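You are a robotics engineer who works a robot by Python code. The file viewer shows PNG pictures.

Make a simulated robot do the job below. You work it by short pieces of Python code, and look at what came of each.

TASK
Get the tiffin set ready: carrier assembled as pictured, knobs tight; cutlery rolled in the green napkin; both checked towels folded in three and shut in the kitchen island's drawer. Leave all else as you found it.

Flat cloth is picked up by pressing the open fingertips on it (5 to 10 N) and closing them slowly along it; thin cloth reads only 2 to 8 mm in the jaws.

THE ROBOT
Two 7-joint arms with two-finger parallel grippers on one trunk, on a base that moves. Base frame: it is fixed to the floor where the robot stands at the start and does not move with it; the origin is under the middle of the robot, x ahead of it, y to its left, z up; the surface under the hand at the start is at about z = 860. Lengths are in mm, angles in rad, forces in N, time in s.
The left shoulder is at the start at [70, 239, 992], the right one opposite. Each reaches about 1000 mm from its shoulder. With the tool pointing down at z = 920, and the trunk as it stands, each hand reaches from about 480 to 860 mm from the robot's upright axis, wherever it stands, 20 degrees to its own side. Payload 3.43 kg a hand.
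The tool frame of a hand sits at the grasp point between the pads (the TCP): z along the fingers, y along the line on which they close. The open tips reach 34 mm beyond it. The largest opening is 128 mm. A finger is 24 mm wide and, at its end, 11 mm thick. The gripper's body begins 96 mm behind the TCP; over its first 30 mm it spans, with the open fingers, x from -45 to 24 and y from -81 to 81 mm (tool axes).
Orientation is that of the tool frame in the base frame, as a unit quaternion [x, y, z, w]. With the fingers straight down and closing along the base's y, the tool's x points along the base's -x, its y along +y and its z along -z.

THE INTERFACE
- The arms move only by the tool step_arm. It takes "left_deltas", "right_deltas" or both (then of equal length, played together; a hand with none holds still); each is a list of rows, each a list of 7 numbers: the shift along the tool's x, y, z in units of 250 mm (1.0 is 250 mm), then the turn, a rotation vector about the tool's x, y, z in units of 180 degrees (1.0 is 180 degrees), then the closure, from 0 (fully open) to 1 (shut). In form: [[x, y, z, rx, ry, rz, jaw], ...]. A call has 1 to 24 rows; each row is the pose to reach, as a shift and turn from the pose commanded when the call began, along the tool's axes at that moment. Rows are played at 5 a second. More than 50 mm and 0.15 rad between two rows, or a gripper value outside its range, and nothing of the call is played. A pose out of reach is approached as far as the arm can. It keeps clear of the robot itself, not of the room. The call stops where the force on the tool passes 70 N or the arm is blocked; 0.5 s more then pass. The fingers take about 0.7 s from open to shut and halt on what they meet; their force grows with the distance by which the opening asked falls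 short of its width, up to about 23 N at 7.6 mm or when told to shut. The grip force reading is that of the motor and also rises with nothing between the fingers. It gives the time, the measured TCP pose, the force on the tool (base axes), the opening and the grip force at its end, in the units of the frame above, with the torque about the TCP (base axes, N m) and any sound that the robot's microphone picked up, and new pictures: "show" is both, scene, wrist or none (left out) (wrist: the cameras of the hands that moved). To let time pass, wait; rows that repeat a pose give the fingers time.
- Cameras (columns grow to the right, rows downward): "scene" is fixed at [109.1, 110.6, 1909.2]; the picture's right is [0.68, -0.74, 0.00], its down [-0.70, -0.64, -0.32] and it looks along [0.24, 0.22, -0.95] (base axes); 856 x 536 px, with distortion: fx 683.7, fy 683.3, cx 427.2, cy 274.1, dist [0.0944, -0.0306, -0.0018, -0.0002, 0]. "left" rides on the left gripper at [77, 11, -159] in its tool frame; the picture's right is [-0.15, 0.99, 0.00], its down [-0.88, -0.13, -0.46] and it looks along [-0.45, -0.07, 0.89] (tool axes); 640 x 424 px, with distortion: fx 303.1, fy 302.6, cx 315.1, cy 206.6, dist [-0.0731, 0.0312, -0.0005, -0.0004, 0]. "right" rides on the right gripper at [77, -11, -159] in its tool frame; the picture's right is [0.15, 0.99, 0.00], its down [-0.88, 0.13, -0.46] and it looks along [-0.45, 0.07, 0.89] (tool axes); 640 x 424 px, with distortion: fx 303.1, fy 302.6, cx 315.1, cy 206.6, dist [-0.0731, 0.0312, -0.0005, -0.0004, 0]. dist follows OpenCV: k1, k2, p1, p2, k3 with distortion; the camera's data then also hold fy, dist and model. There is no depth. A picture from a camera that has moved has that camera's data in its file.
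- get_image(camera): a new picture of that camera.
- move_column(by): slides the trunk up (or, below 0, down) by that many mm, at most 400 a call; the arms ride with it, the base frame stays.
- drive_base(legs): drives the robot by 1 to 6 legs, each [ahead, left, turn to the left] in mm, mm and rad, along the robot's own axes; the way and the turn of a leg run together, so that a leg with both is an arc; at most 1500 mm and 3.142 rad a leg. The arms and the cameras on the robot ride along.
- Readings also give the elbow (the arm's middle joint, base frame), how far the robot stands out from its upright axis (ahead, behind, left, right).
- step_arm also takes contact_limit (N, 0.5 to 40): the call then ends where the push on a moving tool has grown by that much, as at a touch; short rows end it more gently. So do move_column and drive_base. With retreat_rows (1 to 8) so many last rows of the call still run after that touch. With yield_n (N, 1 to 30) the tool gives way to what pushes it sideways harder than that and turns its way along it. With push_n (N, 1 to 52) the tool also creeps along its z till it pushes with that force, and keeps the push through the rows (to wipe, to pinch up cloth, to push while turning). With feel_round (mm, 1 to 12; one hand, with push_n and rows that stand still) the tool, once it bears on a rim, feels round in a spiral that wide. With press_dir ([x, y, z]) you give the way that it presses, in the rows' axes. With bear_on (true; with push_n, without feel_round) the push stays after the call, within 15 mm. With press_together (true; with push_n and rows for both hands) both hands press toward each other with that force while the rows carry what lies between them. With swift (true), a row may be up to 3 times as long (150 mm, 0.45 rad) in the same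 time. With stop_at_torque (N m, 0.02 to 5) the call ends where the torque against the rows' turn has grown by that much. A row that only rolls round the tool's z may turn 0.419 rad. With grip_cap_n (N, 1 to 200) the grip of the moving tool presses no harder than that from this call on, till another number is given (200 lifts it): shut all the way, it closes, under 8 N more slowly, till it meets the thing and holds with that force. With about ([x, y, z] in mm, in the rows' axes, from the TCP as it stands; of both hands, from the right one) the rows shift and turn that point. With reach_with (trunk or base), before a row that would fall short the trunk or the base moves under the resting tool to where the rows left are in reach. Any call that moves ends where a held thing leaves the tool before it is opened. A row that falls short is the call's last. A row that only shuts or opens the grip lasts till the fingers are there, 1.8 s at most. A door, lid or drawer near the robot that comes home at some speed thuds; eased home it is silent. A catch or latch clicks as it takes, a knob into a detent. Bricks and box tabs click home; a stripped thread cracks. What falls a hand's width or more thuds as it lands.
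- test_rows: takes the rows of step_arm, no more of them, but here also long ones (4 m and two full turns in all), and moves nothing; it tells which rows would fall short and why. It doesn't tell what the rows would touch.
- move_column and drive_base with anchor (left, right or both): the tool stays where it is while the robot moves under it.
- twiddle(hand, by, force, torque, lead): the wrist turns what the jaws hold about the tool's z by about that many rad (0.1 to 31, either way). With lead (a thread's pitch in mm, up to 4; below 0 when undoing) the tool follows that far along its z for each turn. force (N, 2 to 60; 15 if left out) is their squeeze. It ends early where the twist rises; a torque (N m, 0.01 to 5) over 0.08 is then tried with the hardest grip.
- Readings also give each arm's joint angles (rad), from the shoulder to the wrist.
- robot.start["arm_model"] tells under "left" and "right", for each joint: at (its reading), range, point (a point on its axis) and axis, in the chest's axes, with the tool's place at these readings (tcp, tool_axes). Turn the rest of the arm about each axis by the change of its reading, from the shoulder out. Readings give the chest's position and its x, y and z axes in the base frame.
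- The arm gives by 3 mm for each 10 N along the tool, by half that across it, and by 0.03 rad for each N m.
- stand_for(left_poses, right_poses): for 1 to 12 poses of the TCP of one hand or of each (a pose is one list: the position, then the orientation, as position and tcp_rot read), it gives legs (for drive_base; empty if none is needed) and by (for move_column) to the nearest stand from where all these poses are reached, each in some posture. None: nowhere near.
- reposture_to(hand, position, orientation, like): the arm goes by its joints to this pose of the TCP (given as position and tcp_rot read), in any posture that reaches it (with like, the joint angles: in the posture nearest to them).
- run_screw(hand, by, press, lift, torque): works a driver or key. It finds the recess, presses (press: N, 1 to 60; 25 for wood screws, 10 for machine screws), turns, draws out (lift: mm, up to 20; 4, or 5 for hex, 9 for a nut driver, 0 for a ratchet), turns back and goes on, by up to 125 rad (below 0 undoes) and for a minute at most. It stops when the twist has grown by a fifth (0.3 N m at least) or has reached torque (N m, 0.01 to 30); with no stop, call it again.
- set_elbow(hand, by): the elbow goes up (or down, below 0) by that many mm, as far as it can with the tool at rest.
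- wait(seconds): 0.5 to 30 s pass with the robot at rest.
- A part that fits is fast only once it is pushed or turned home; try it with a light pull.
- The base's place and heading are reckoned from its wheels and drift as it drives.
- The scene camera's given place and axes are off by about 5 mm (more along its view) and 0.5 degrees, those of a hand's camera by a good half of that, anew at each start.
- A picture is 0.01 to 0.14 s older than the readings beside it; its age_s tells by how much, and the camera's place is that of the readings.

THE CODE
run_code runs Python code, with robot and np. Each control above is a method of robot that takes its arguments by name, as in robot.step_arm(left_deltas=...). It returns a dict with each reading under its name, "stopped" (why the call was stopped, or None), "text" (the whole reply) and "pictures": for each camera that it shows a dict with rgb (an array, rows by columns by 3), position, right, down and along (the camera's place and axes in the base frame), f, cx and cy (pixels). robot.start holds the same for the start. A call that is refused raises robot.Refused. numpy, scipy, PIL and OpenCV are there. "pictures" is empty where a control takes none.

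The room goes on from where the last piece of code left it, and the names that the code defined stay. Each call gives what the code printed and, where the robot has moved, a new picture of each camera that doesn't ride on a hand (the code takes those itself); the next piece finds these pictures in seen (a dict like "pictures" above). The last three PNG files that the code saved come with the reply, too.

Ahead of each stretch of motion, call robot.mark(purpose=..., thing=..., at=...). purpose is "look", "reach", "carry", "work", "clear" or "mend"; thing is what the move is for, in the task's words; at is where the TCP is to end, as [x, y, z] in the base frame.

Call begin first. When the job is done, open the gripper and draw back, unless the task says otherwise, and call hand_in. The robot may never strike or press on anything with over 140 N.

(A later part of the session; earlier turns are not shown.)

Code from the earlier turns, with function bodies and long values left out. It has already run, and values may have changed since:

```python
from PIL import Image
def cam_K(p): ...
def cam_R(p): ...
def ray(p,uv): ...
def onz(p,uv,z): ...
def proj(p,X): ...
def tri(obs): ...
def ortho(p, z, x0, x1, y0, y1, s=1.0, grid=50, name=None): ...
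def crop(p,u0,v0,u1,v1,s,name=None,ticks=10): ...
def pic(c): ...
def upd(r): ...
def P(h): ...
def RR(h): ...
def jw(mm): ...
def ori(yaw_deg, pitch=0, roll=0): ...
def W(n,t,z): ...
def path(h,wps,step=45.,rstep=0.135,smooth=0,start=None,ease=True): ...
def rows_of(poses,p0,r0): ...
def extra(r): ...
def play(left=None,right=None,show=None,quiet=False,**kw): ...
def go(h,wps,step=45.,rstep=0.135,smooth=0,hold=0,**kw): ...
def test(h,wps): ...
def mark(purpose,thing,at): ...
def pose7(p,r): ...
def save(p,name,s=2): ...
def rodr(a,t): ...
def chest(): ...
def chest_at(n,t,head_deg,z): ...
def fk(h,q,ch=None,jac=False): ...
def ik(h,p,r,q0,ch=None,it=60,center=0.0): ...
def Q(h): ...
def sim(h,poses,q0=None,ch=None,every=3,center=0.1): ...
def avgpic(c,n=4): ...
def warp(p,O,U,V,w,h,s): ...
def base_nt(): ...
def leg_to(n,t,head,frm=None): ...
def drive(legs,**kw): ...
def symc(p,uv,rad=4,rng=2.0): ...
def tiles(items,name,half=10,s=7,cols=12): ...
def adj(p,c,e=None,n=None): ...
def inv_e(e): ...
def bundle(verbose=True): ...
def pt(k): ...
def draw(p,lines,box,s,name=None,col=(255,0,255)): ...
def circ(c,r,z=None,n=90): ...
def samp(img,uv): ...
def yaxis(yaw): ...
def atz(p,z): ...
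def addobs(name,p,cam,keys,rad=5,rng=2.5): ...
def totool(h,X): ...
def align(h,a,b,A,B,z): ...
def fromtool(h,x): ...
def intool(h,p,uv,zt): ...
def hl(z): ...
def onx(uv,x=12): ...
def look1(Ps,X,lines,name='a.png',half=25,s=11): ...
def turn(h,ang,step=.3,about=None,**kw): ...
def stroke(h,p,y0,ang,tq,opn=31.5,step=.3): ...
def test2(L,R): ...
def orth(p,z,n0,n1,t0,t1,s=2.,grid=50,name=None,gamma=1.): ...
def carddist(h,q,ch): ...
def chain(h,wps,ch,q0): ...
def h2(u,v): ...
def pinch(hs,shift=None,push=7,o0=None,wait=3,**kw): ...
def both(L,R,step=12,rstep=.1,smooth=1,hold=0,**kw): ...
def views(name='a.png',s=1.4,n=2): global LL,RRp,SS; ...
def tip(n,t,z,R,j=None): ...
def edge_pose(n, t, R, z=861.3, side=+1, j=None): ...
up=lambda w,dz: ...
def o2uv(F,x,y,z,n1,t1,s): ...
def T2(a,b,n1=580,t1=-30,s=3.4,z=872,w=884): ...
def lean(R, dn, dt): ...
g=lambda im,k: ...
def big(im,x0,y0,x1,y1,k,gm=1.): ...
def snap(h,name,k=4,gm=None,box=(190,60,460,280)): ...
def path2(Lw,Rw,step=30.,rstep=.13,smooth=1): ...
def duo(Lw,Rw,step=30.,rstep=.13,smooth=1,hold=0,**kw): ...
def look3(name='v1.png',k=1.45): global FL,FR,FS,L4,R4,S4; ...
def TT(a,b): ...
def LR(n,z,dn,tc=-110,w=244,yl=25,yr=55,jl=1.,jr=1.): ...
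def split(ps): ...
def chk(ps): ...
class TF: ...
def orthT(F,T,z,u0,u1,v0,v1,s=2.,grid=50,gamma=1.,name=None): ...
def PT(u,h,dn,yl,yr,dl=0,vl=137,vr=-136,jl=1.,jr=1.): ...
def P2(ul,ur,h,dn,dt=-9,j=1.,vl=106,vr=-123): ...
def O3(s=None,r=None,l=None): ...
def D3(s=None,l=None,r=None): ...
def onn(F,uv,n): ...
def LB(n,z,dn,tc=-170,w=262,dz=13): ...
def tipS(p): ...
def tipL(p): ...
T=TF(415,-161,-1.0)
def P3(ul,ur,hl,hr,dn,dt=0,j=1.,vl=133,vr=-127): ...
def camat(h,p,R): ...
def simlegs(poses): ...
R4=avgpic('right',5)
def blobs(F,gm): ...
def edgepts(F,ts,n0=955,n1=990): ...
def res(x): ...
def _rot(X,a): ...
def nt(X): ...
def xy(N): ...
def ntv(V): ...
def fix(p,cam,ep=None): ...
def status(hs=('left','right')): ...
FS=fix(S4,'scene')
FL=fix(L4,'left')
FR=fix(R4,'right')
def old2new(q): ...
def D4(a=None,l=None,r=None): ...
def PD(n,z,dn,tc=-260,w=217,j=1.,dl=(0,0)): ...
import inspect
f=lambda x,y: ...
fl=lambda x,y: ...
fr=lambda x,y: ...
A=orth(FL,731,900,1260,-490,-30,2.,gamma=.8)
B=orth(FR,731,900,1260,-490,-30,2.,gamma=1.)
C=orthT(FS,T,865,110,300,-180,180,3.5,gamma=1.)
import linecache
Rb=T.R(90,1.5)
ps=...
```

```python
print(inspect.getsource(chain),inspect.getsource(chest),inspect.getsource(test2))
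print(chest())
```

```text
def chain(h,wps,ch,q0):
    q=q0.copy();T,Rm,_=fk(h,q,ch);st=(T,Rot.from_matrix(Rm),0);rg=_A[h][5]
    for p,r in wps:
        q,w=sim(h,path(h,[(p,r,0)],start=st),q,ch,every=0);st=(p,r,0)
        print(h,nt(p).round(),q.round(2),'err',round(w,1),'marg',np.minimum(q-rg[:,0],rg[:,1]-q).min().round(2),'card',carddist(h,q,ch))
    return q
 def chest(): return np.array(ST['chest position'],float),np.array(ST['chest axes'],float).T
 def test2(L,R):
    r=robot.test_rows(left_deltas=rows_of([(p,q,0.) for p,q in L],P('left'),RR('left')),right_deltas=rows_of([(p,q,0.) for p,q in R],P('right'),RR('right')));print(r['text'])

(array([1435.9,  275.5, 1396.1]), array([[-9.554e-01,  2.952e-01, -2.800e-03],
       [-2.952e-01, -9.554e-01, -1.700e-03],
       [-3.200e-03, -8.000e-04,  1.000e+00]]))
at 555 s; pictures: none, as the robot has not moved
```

```python
def simdz(ps,dz):
    c,Rc=chest();c=c+[0,0,dz]
    Lw,Rw=split(ps)
    for h,w in (('left',Lw),('right',Rw)): chain(h,[x[:2] for x in w],(c,Rc),Q(h))
pick=[PD(1000,940,3,j=jw(44)),(T.tip(260,-105,885,Rb,jw(44)),T.tip(260,108,885,Rb,jw(44))),(T.tip(243,-105,858,Rb,jw(44)),T.tip(243,108,858,Rb,jw(44)))]
place=[PD(700,1000,3,tc=-170),PD(1000,1000,3,w=213),PD(1110,900,0,w=213),PD(1125,830,0,w=213),PD(1160,785,0,w=213),PD(1200,741,3,w=213),PD(1200,860,0,w=213)]
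for dz in (0,-50,-80):
    print('dz',dz);simdz(pick+place,dz)
```

```text
dz 0
left [1002. -368.  974.] [ 1.15  0.79 -1.63  2.2   1.06 -1.45 -0.14] err 0.0 marg 0.32 card 572.0
left [ 674. -271.  919.] [ 1.21  0.04 -1.46  0.55  1.29 -1.29 -1.08] err 0.0 marg 0.45 card 414.0
left [ 657. -270.  892.] [ 1.2  -0.1  -1.44  0.21  1.32 -1.2  -1.28] err 9.3 marg 0.17 card 416.0
left [ 702. -278. 1034.] [ 1.33  0.27 -1.47  1.08  1.32 -1.46 -0.77] err 0.0 marg 0.55 card 422.0
left [1002. -366. 1034.] [ 1.33  0.8  -1.69  2.27  1.2  -1.45 -0.08] err 0.0 marg 0.24 card 584.0
left [1110. -366.  934.] [ 1.02  0.81 -1.75  2.38  0.89 -1.47  0.05] err 0.0 marg 0.14 card 605.0
left [1125. -366.  864.] [ 0.83  0.8  -1.72  2.26  0.73 -1.42 -0.02] err 0.0 marg 0.25 card 596.0
left [1160. -366.  819.] [ 0.65  0.79 -1.67  2.21  0.59 -1.4  -0.04] err 0.0 marg 0.3 card 608.0
left [1202. -367.  775.] [ 0.45  0.79 -1.62  2.17  0.37 -1.38 -0.05] err 0.0 marg 0.34 card 633.0
left [1200. -366.  894.] [ 0.59  0.83 -1.56  2.47  0.6  -1.63  0.02] err 0.0 marg 0.04 card 642.0
right [1002. -152.  974.] [ 1.3   0.34 -1.81  2.04 -2.    1.41  0.22] err 0.0 marg 0.48 card 332.0
right [678. -58. 919.] [ 1.26  0.14 -1.64  0.68 -1.7   1.24 -0.96] err 0.0 marg 0.54 card 190.0
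right [661. -57. 892.] [ 1.21 -0.06 -1.59  0.21 -1.66  1.2  -1.25] err 0.3 marg 0.17 card 196.0
right [ 702.  -62. 1034.] [ 1.43  0.3  -1.66  1.11 -1.68  1.35 -0.73] err 0.0 marg 0.65 card 206.0
right [1002. -154. 1034.] [ 1.45  0.33 -1.82  2.1  -1.87  1.4   0.26] err 0.0 marg 0.41 card 355.0
right [1110. -153.  934.] [ 1.2   0.28 -1.93  2.19 -2.13  1.43  0.47] err 0.0 marg 0.32 card 319.0
right [1125. -154.  864.] [ 1.05  0.28 -1.96  2.09 -2.28  1.41  0.41] err 0.0 marg 0.43 card 317.0
right [1160. -153.  819.] [ 0.91  0.28 -1.98  2.04 -2.41  1.42  0.41] err 0.0 marg 0.45 card 322.0
right [1202. -153.  775.] [ 0.79  0.26 -2.03  2.   -2.6   1.44  0.46] err 0.0 marg 0.27 card 333.0
right [1200. -153.  894.] [ 0.99  0.23 -1.99  2.27 -2.34  1.57  0.61] err 0.0 marg 0.24 card 314.0
dz -50
left [1002. -368.  974.] [ 1.26  0.81 -1.63  2.26  1.17 -1.48 -0.11] err 0.0 marg 0.25 card 572.0
left [ 674. -271.  919.] [ 1.28  0.12 -1.51  0.72  1.35 -1.35 -0.99] err 0.0 marg 0.52 card 414.0
left [ 657. -270.  892.] [ 1.25 -0.02 -1.45  0.39  1.32 -1.3  -1.18] err 0.0 marg 0.35 card 414.0
left [ 702. -278. 1034.] [ 1.42  0.29 -1.5   1.12  1.39 -1.5  -0.75] err 0.0 marg 0.51 card 422.0
left [1002. -366. 1034.] [ 1.47  0.81 -1.71  2.31  1.33 -1.46 -0.06] err 0.0 marg 0.2 card 584.0
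left [1110. -366.  934.] [ 1.17  0.82 -1.78  2.47  1.   -1.48  0.12] err 0.0 marg 0.05 card 605.0
left [1125. -366.  864.] [ 0.96  0.81 -1.77  2.37  0.82 -1.46  0.06] err 0.0 marg 0.14 card 596.0
left [1160. -366.  819.] [ 0.78  0.81 -1.73  2.34  0.66 -1.46  0.04] err 0.0 marg 0.17 card 608.0
left [1202. -367.  775.] [ 0.56  0.81 -1.69  2.31  0.42 -1.47  0.03] err 0.0 marg 0.2 card 633.0
left [1200. -366.  894.] [ 1.09  0.74 -1.99  2.41  0.85 -1.39  0.22] err 51.5 marg 0.1 card 608.0
right [1002. -152.  974.] [ 1.41  0.33 -1.8   2.1  -1.9   1.42  0.25] err 0.0 marg 0.42 card 320.0
right [678. -58. 919.] [ 1.33  0.19 -1.67  0.82 -1.67  1.29 -0.89] err 0.0 marg 0.59 card 182.0
right [661. -57. 892.] [ 1.29  0.1  -1.64  0.58 -1.66  1.26 -1.03] err 0.0 marg 0.5 card 180.0
right [ 702.  -62. 1034.] [ 1.5   0.32 -1.67  1.16 -1.62  1.4  -0.71] err 0.0 marg 0.61 card 206.0
right [1002. -154. 1034.] [ 1.57  0.33 -1.8   2.14 -1.75  1.39  0.28] err 0.0 marg 0.37 card 351.0
right [1110. -153.  934.] [ 1.33  0.26 -1.92  2.27 -2.02  1.42  0.53] err 0.0 marg 0.24 card 302.0
right [1125. -154.  864.] [ 1.16  0.27 -1.96  2.19 -2.19  1.43  0.49] err 0.0 marg 0.33 card 291.0
right [1160. -153.  819.] [ 1.02  0.26 -1.99  2.16 -2.32  1.46  0.5 ] err 0.0 marg 0.36 card 291.0
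right [1202. -153.  775.] [ 0.89  0.24 -2.06  2.13 -2.52  1.51  0.56] err 0.0 marg 0.34 card 297.0
right [1200. -153.  894.] [ 1.12  0.19 -1.98  2.37 -2.23  1.58  0.72] err 0.0 marg 0.14 card 287.0
dz -80
left [1002. -368.  974.] [ 1.34  0.81 -1.64  2.29  1.24 -1.5  -0.09] err 0.0 marg 0.22 card 572.0
left [ 674. -271.  919.] [ 1.33  0.14 -1.54  0.78  1.39 -1.38 -0.95] err 0.0 marg 0.54 card 414.0
left [ 657. -270.  892.] [ 1.29  0.04 -1.49  0.54  1.36 -1.35 -1.09] err 0.0 marg 0.44 card 414.0
left [ 702. -278. 1034.] [ 1.48  0.29 -1.53  1.14  1.44 -1.51 -0.74] err 0.0 marg 0.49 card 422.0
left [1002. -366. 1034.] [ 1.56  0.81 -1.71  2.33  1.41 -1.46 -0.05] err 0.0 marg 0.19 card 584.0
left [1110. -366.  934.] [ 1.29  0.81 -1.83  2.48  1.11 -1.45  0.14] err 8.6 marg 0.03 card 599.0
left [1125. -366.  864.] [ 1.06  0.81 -1.81  2.43  0.88 -1.47  0.11] err 0.0 marg 0.08 card 596.0
left [1160. -366.  819.] [ 0.87  0.82 -1.77  2.41  0.71 -1.49  0.1 ] err 0.0 marg 0.1 card 608.0
left [1202. -367.  775.] [ 0.64  0.82 -1.74  2.39  0.46 -1.51  0.09] err 0.0 marg 0.12 card 633.0
left [1200. -366.  894.] [ 1.21  0.71 -2.02  2.39  1.01 -1.34  0.21] err 74.8 marg 0.12 card 591.0
right [1002. -152.  974.] [ 1.48  0.33 -1.79  2.12 -1.83  1.42  0.27] err 0.0 marg 0.39 card 316.0
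right [678. -58. 919.] [ 1.38  0.22 -1.68  0.88 -1.64  1.32 -0.86] err 0.0 marg 0.62 card 178.0
right [661. -57. 892.] [ 1.34  0.14 -1.66  0.68 -1.64  1.3  -0.98] err 0.0 marg 0.54 card 174.0
right [ 702.  -62. 1034.] [ 1.55  0.32 -1.68  1.17 -1.58  1.43 -0.7 ] err 0.0 marg 0.58 card 206.0
right [1002. -154. 1034.] [ 1.64  0.33 -1.79  2.15 -1.68  1.39  0.28] err 0.0 marg 0.36 card 351.0
right [1110. -153.  934.] [ 1.4   0.25 -1.91  2.31 -1.95  1.41  0.56] err 0.0 marg 0.2 card 296.0
right [1125. -154.  864.] [ 1.23  0.25 -1.96  2.24 -2.13  1.43  0.54] err 0.0 marg 0.27 card 279.0
right [1160. -153.  819.] [ 1.09  0.25 -1.99  2.22 -2.27  1.47  0.56] err 0.0 marg 0.29 card 274.0
right [1202. -153.  775.] [ 0.95  0.22 -2.07  2.2  -2.46  1.54  0.62] err 0.0 marg 0.31 card 276.0
right [1200. -153.  894.] [ 1.2   0.16 -1.97  2.42 -2.15  1.57  0.79] err 0.0 marg 0.09 card 275.0
at 555 s; pictures: none, as the robot has not moved
```

```python
VL,VR=-106,108
g0=(T.tip(260,VL,866,Rb,jw(44)),T.tip(260,VR,866,Rb,jw(44)))
ps=[PD(1085,905,3,j=jw(40)),PD(950,950,2,tc=-240,j=jw(44)),(T.tip(261,VL,960,Rb,jw(44)),T.tip(261,VR,960,Rb,jw(44)))]
mark('reach','folded blue checked towel',g0[0][0])
r=duo(*split(ps),step=[32,42,42],smooth=1.5)
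r=upd(robot.move_column(by=-60));status()
look3('v1.png')
```

```text
>> left joints allow a turn about the tool's z of: [1.92, -4.014] | right joints allow a turn about the tool's z of: [3.84, -2.094]
left nt [ 674.  -271.3  993.6] ypr [89.2  0.2  1.7] F [ 0.1 -0.5 -0.1] T [0.08, 0.06, -0.02] open 43.8 grip 0.0 q [1.358, 0.162, -1.616, 0.836, 1.442, -1.346, -0.906] elb [ 965. -451. 1304.]
right nt [679.4 -57.6 993.7] ypr [89.2 -0.   1.5] F [ 0.1  0.5 -0.2] T [-0.09, 0.01, -0.01] open 44.0 grip 0.1 q [1.33, 0.241, -1.55, 0.932, -1.759, 1.379, -0.836] elb [ 963.  136. 1296.]
left nt [ 674.2 -270.9  934.4] ypr [89.2  0.1  1.6] F [-0.1 -0.4 -0.3] T [0.05, -0.01, -0.01] open 43.8 grip 0.0 q [1.367, 0.162, -1.641, 0.836, 1.464, -1.335, -0.904] elb [ 964. -451. 1248.]
right nt [678.9 -57.  934.3] ypr [89.2  0.   1.6] F [-0.2  0.6 -0.3] T [-0.08, -0.07, 0.0] open 44.0 grip 0.1 q [1.332, 0.239, -1.552, 0.929, -1.758, 1.377, -0.838] elb [ 963.  135. 1237.]
at 561 s; pictures: scene, v1.png
```

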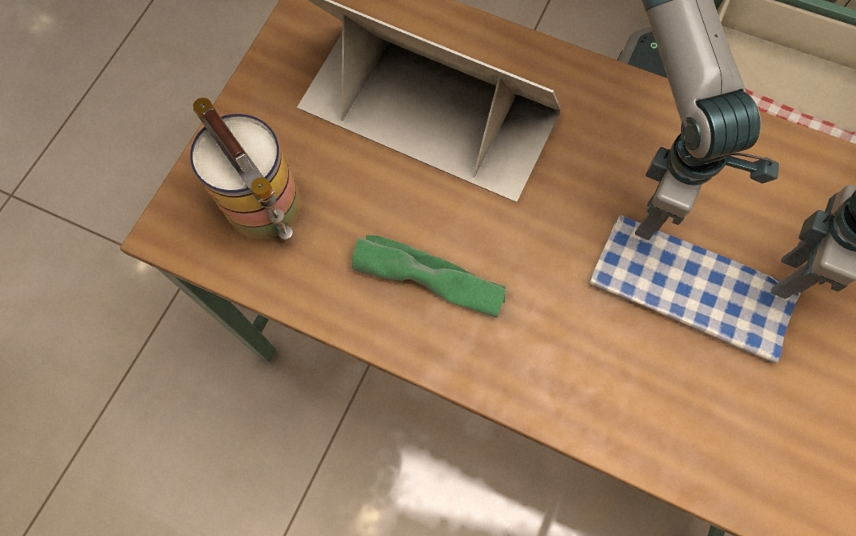

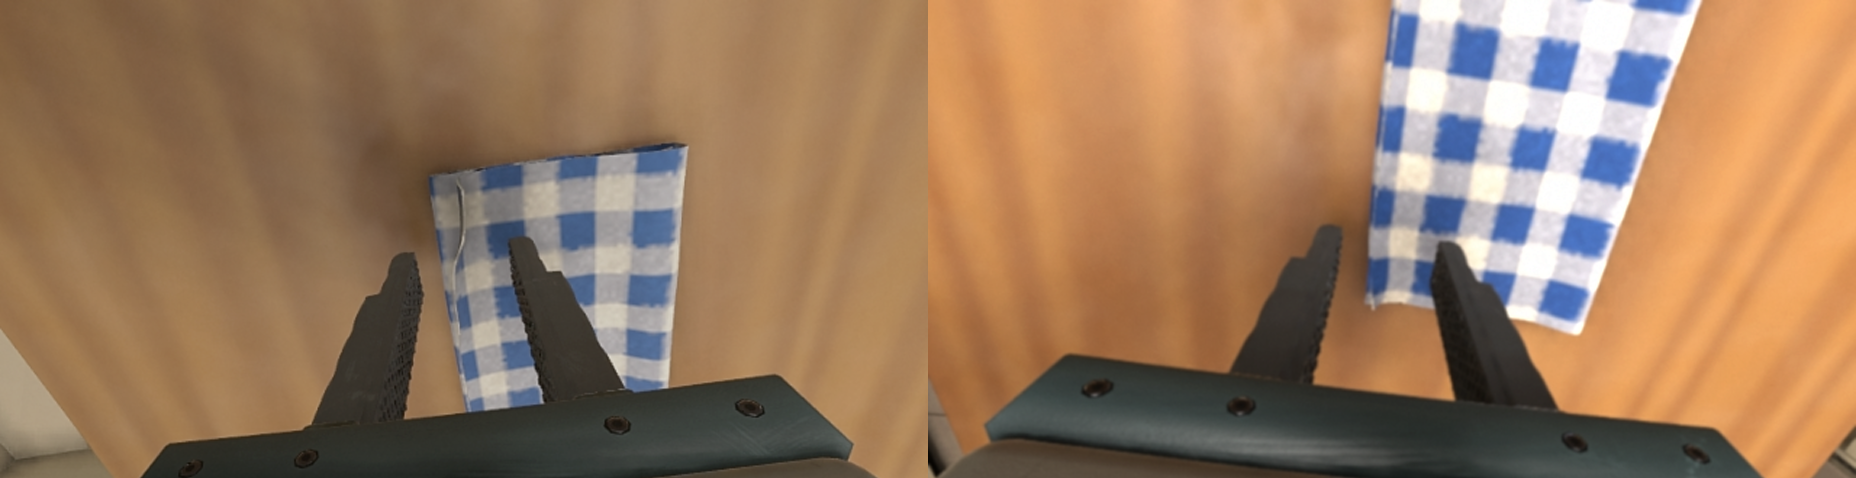

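```python
A=orthT(FL,T,866,190,300,-165,-45,6.5,gamma=.85);B=orthT(FR,T,866,190,300,50,170,6.5,gamma=1.3)
Image.fromarray(np.hstack([np.asarray(B),np.asarray(A)])).save('a.png')
print(T.nt(P('left')),T.nt(P('right')),T.nt(FL['position']),T.nt(FR['position']))
```

```text
Traceback (most recent call last):
  File "code176", line 3, in <module>
    print(T.nt(P('left')),T.nt(P('right')),T.nt(FL['position']),T.nt(FR['position']))
          ~~~~^^^^^^^^^^^
TypeError: TF.nt() missing 1 required positional argument: 'v'
at 561 s; pictures: a.png
```

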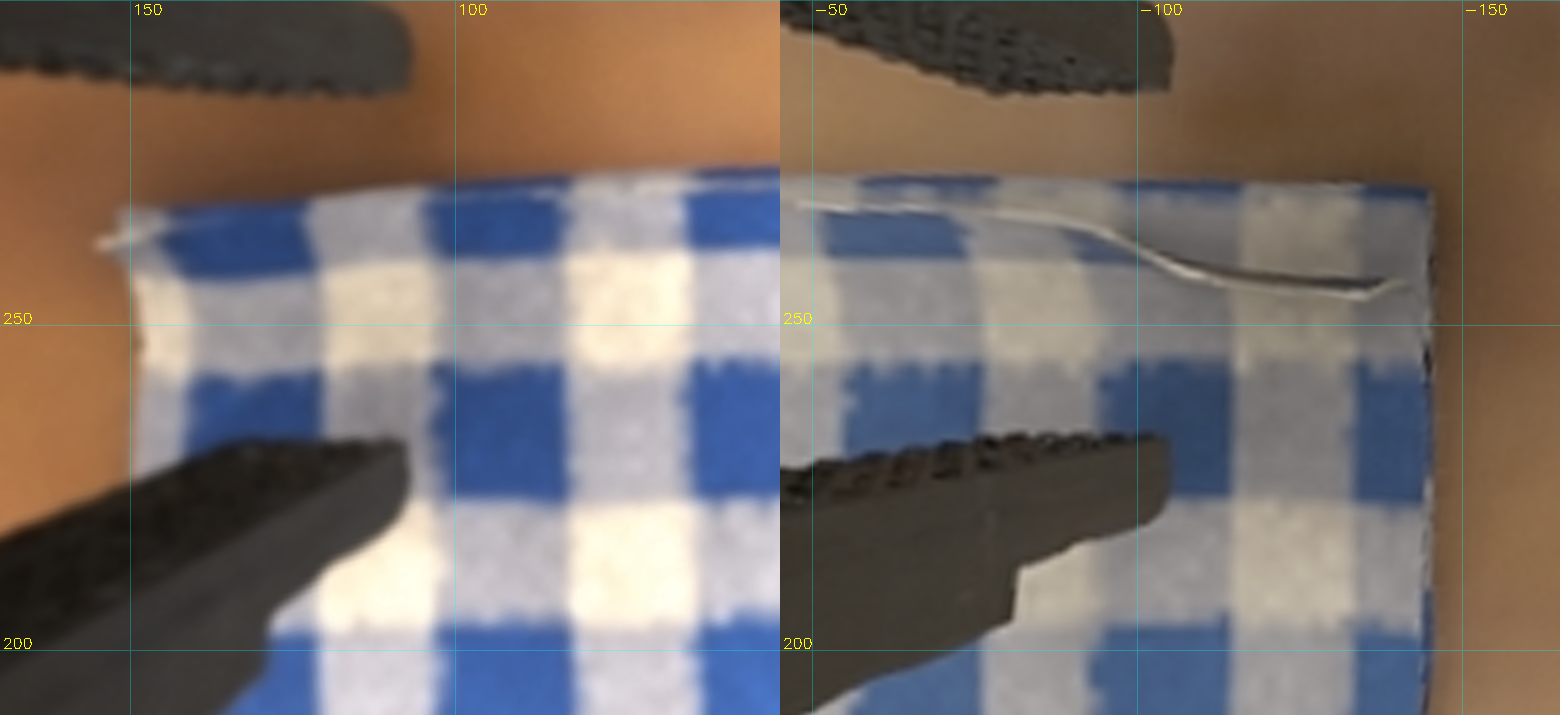

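```python
g0=(T.tip(261,VL,866,Rb,jw(44)),T.tip(260.5,VR,866,Rb,jw(44)))
duo([g0[0]],[g0[1]],step=13,smooth=1,quiet=True)
du=T.W(1,0,0)-T.W(0,0,0)
out={}
for h in ('left','right'):
    p,r0=P(h),RR(h);out[h]=[(p,r0,jw(44))]*4+[(p-du*(44-o)*.45,r0,jw(o)) for o in (40,36,32,28,24,20,16)]
play(**out,push_n=8)
c=snap('right',None,4,box=(220,90,420,260));d=snap('left',None,4,box=(220,90,420,260))
Image.fromarray(np.hstack([d,c])).save('m1.png')
```

```text
>> left joints allow a turn about the tool's z of: [1.92, -4.014] | right joints allow a turn about the tool's z of: [4.014, -2.094]
  >> left joints allow a turn about the tool's z of: [1.92, -4.014] | right joints allow a turn about the tool's z of: [4.014, -1.92]
left nt [ 663.1 -271.3  896.6] ypr [88.6 -0.2  1.4] F [ 2.5 -0.5  8.3] T [0.12, 0.05, -0.01] open 15.2 grip 0.1 q [1.306, 0.072, -1.614, 0.606, 1.457, -1.292, -1.052] elb [ 968. -411. 1222.]
right nt [665.8 -58.  896.3] ypr [88.8 -0.1  1.4] F [2.5 0.4 8.5] T [0.03, 0.06, -0.01] open 15.7 grip 0.4 q [1.286, 0.15, -1.553, 0.712, -1.756, 1.319, -0.951] elb [ 964.   97. 1217.]
at 565 s; pictures: scene, m1.png
```

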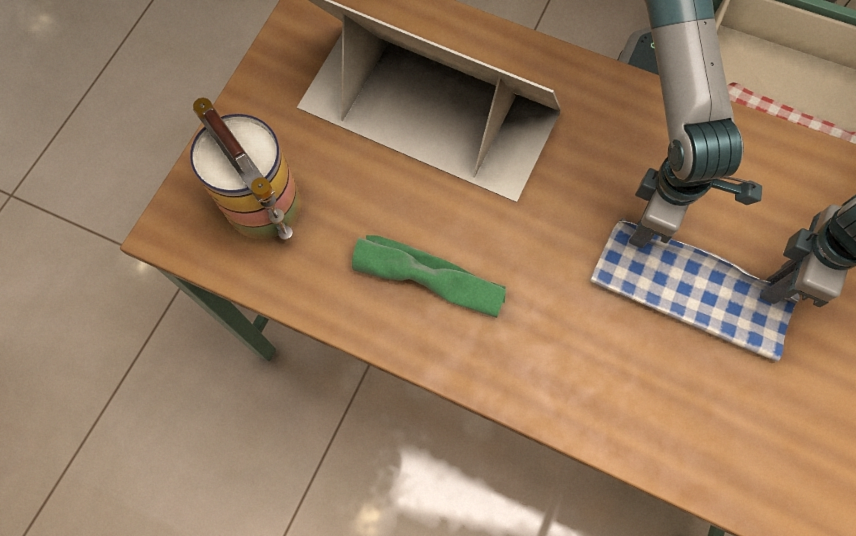

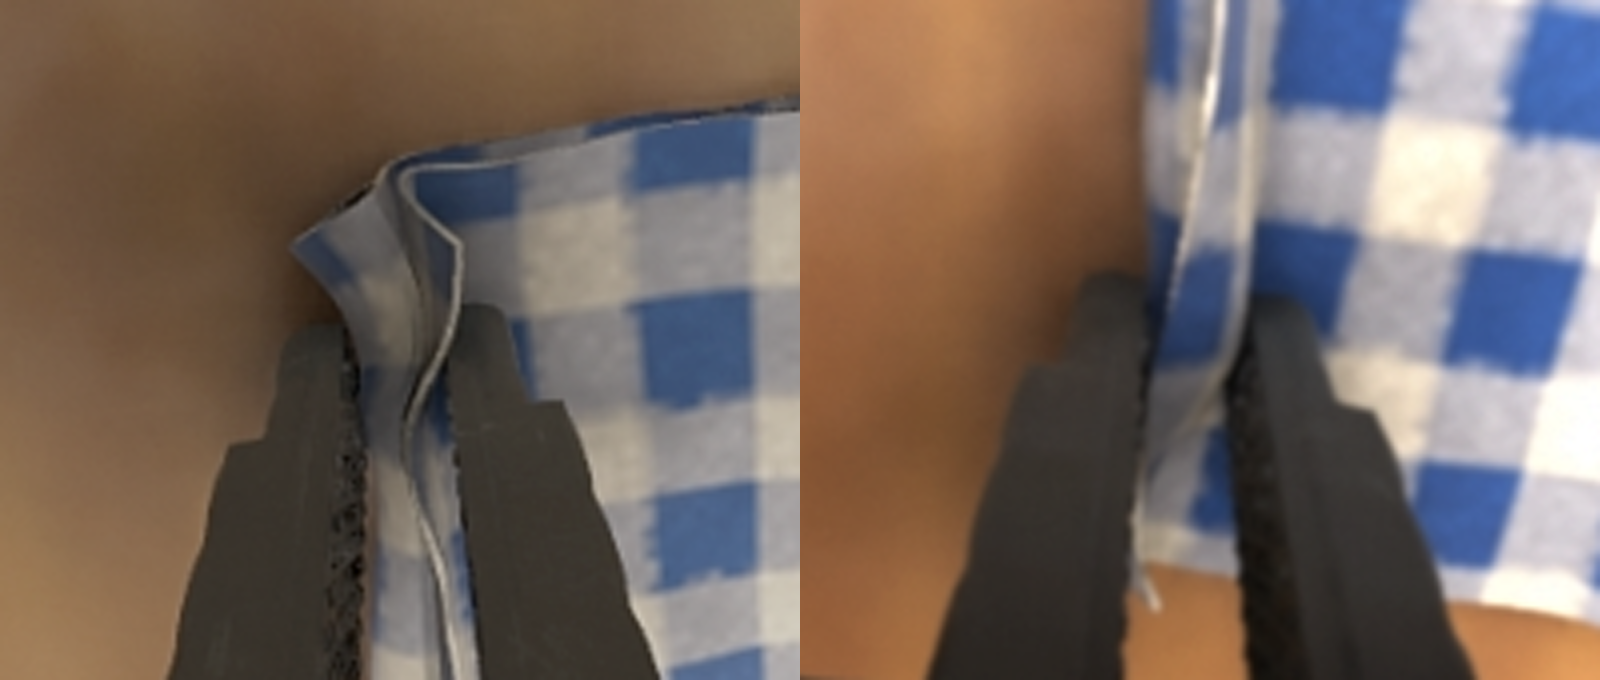

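```python
out={}
for h in ('left','right'):
    p,r0=P(h),RR(h);out[h]=[(p-du*2,r0,jw(12)),(p-du*4,r0,1.),(p-du*5,r0,1.),(p-du*5,r0,1.)]
play(**out,push_n=6)
c=snap('right',None,3,box=(190,60,460,280));d=snap('left',None,3,box=(190,60,460,280))
mark('carry','folded blue checked towel',PD(1200,741,3)[0][0])
duo([T.tip(238,VL,905,Rb,1.)],[T.tip(238,VR,905,Rb,1.)],step=12,smooth=1)
a=snap('right',None,3,box=(190,60,460,280));b=snap('left',None,3,box=(190,60,460,280))
Image.fromarray(np.vstack([np.hstack([d,c]),np.hstack([b,a])])).save('m1.png')
S4=avgpic('scene',3);Image.fromarray(big(S4,570,170,856,400,5)).save('m2.png')
```

```text
>> left joints allow a turn about the tool's z of: [1.745, -4.014] | right joints allow a turn about the tool's z of: [4.014, -1.92]
left nt [ 657.1 -270.7  896.8] ypr [88.6 -0.1  1.5] F [ 2.1 -0.1  6.1] T [-0.01, 0.0, -0.01] open 4.6 grip 5.8 q [1.306, 0.044, -1.607, 0.543, 1.461, -1.292, -1.089] elb [ 969. -399. 1223.]
right nt [660.7 -58.2 896.5] ypr [88.8 -0.1  1.6] F [1.5 0.3 5.8] T [-0.03, 0.04, 0.0] open 11.4 grip 23.3 q [1.288, 0.138, -1.552, 0.682, -1.754, 1.316, -0.97] elb [ 964.   92. 1217.]
  >> left joints allow a turn about the tool's z of: [1.92, -4.014] | right joints allow a turn about the tool's z of: [4.014, -1.92]
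left nt [ 652.8 -272.7  935.3] ypr [89.2 -0.2  1.4] F [-0.1  1.5 -0.5] T [0.07, 0.0, -0.03] open 4.2 grip 4.3 q [1.354, 0.087, -1.585, 0.639, 1.454, -1.351, -1.033] elb [ 963. -418. 1244.]
right nt [655.6 -57.2 935.6] ypr [88.9  0.1  1.4] F [-0.2 -1.  -0.3] T [-0.12, -0.09, 0.0] open 3.4 grip 9.2 q [1.34, 0.168, -1.543, 0.747, -1.735, 1.372, -0.942] elb [ 959.  104. 1239.]
at 568 s; pictures: scene, m1.png, m2.png
```

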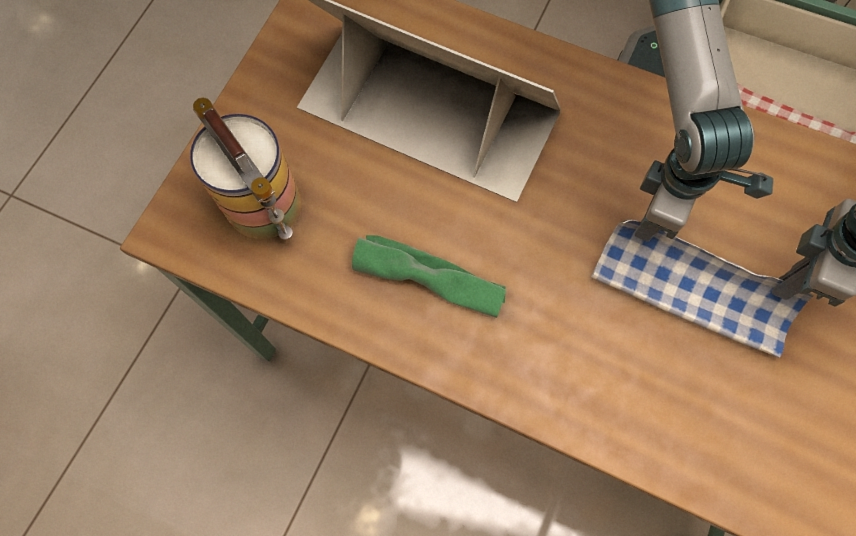

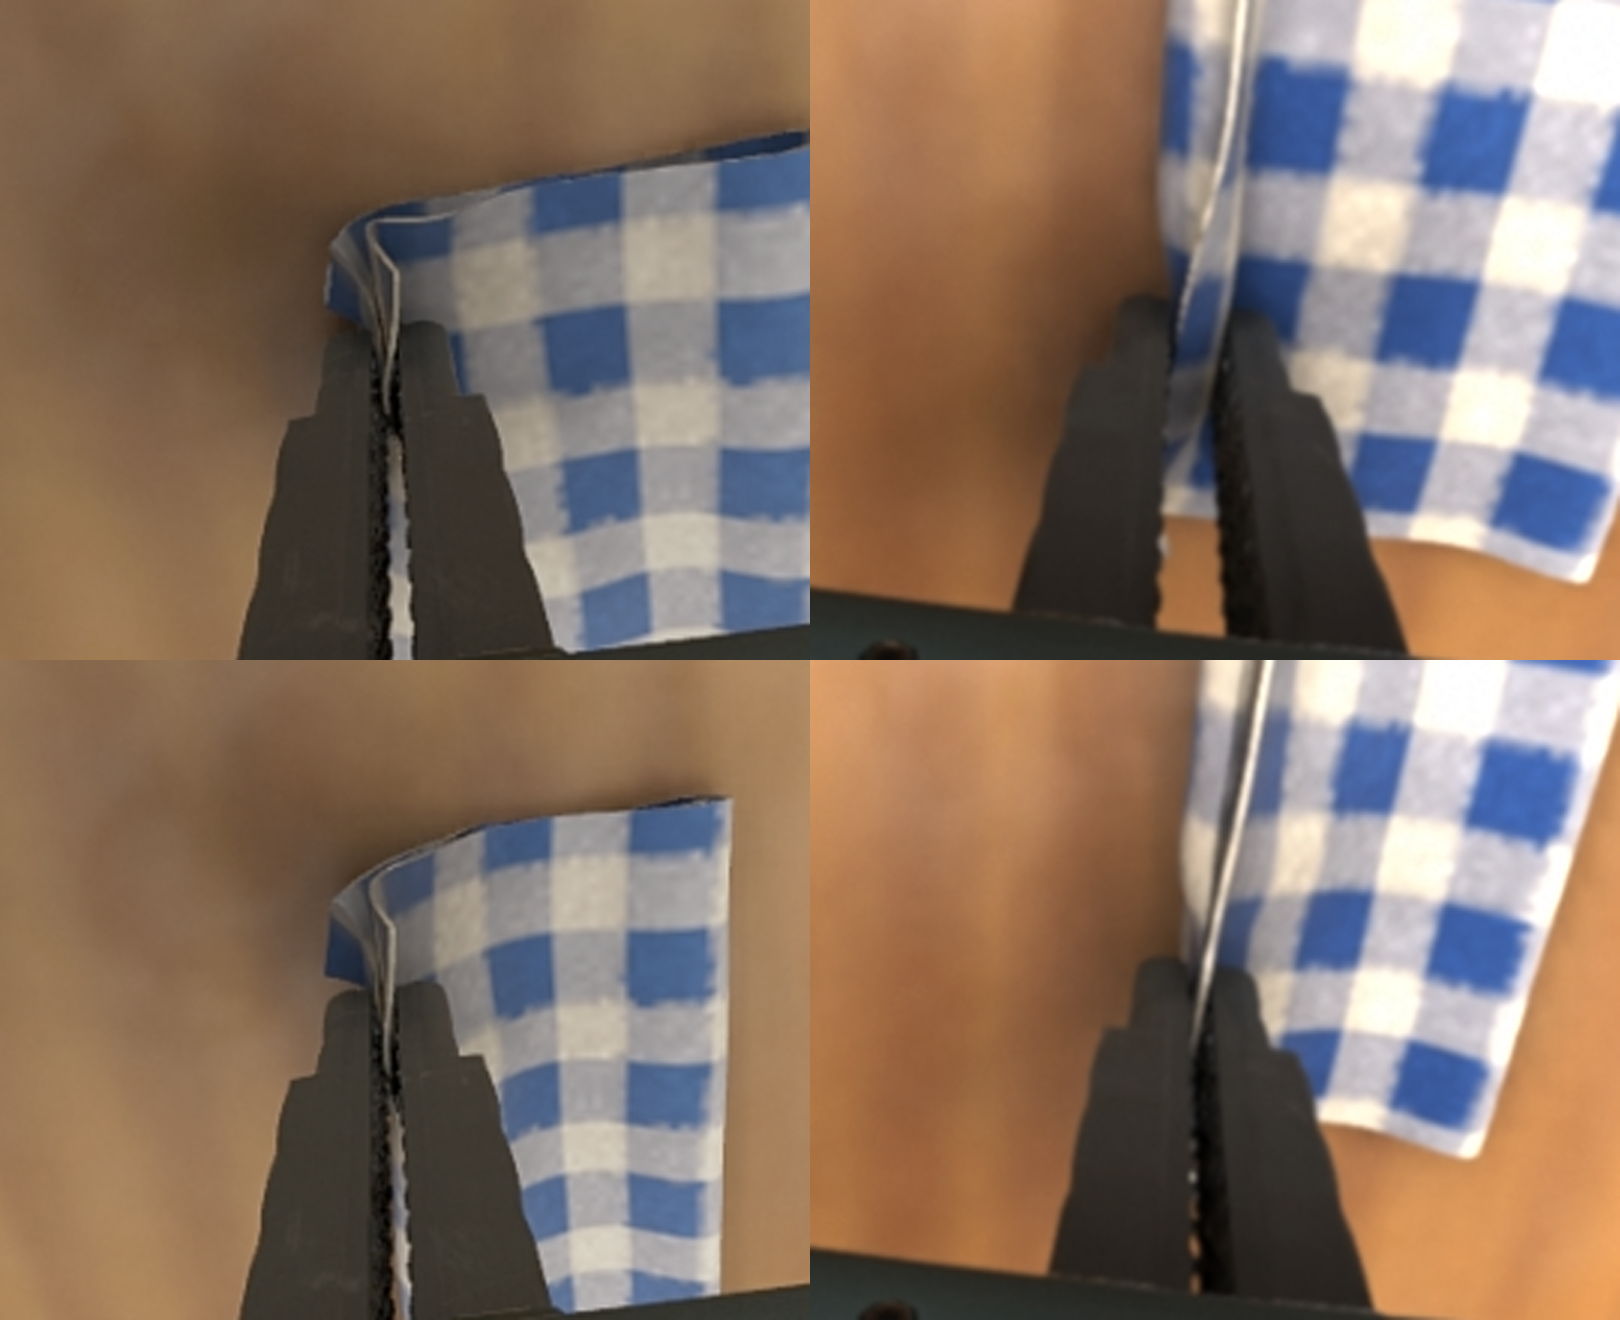

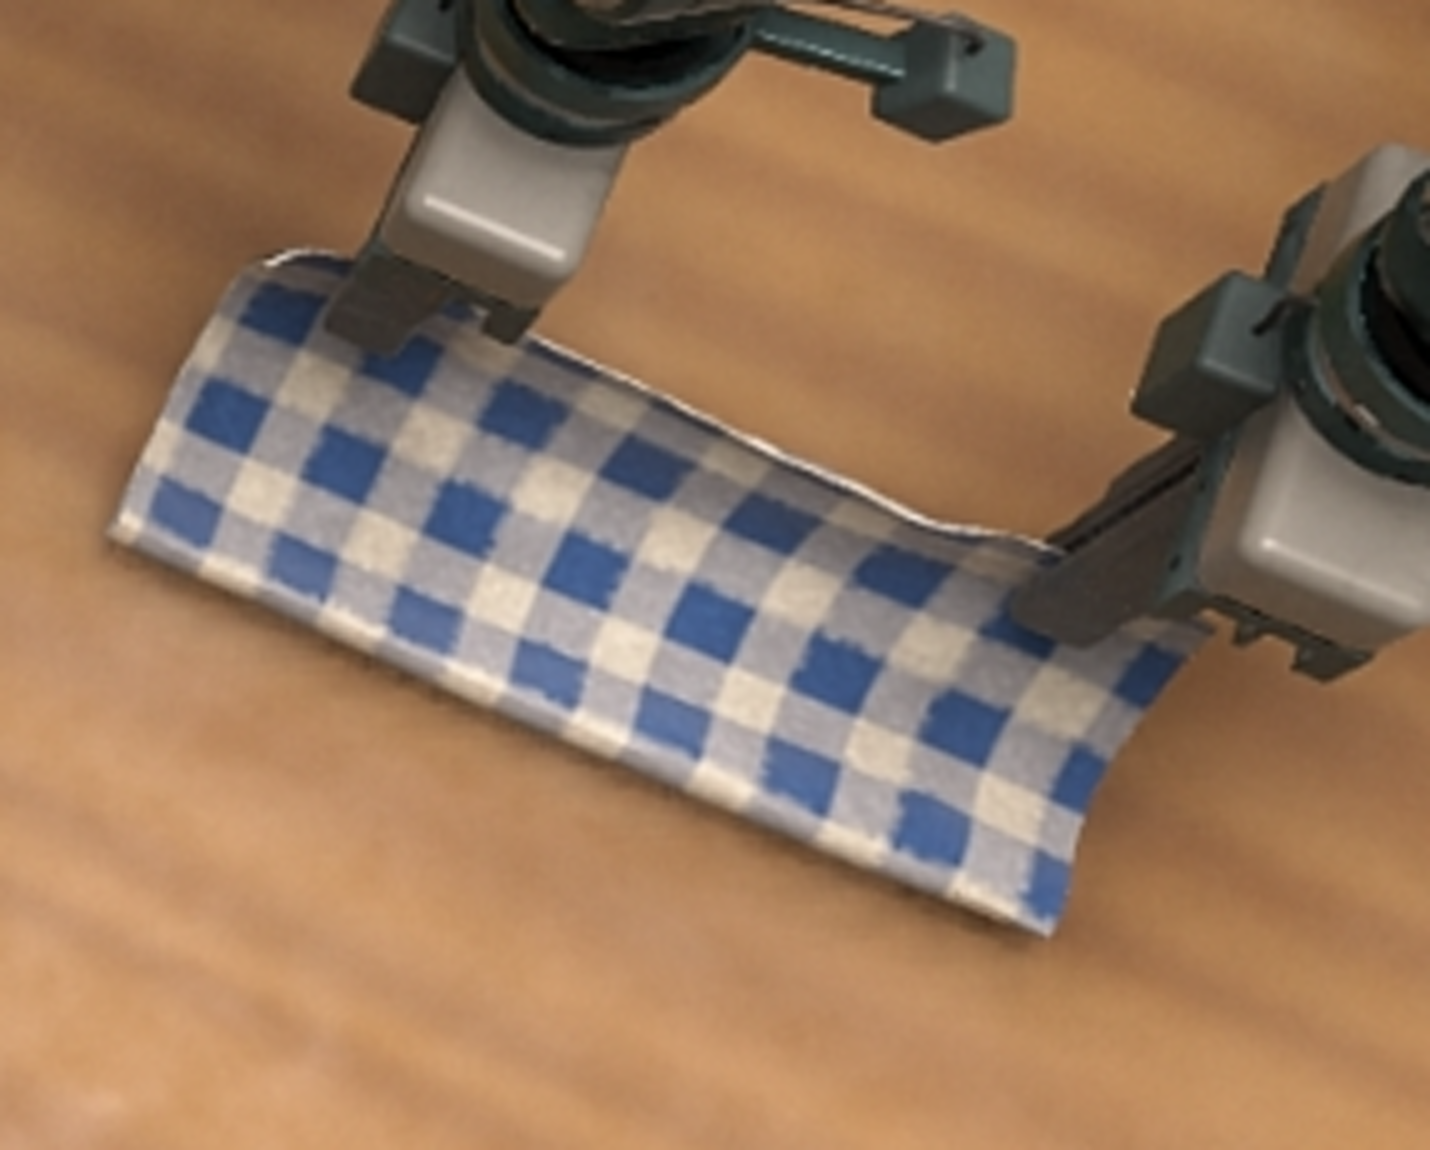

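```python
r=upd(robot.move_column(by=100));print(r['stopped']);status();print(chest()[0])
look3('v1.png')
```

```text
None
left nt [ 651.9 -272.4 1034.6] ypr [89.  -0.2  1.3] F [ 0.2  1.5 -0.8] T [0.03, 0.05, -0.03] open 4.2 grip 4.4 q [1.36, 0.086, -1.609, 0.637, 1.477, -1.342, -1.035] elb [ 963. -417. 1346.]
right nt [ 654.7  -57.  1034.6] ypr [88.9  0.1  1.3] F [ 0.  -1.3  0. ] T [-0.09, -0.04, -0.02] open 3.4 grip 8.9 q [1.337, 0.166, -1.539, 0.744, -1.738, 1.372, -0.946] elb [ 959.  104. 1339.]
[1431.5  275.6 1436.3]
at 571 s; pictures: scene, v1.png
```

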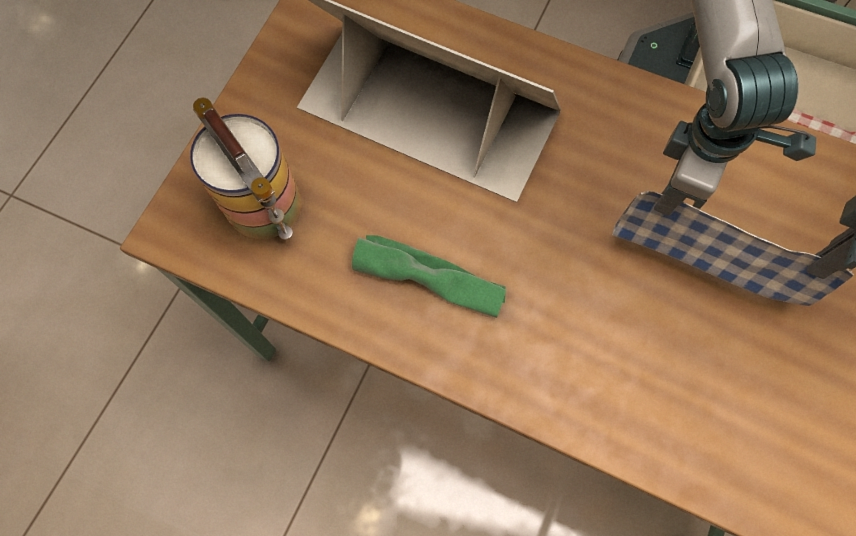

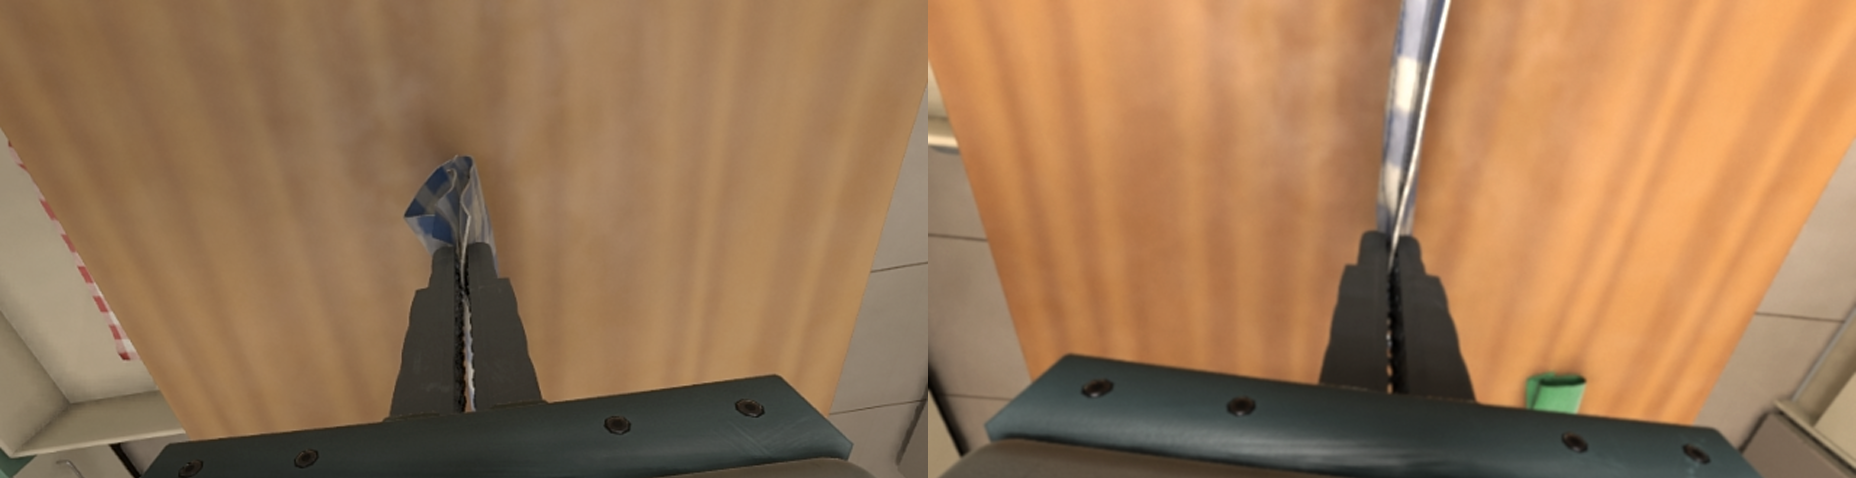

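```python
L4=avgpic('left',8)
Image.fromarray(big(L4,260,90,370,200,9,.7)).save('a.png');Image.fromarray(big(S4,600,170,856,330,6,.8)).save('b.png');Image.fromarray(big(R4,270,0,400,200,5,1.1)).save('c.png')
```

```text
at 571 s; pictures: a.png, b.png, c.png
```

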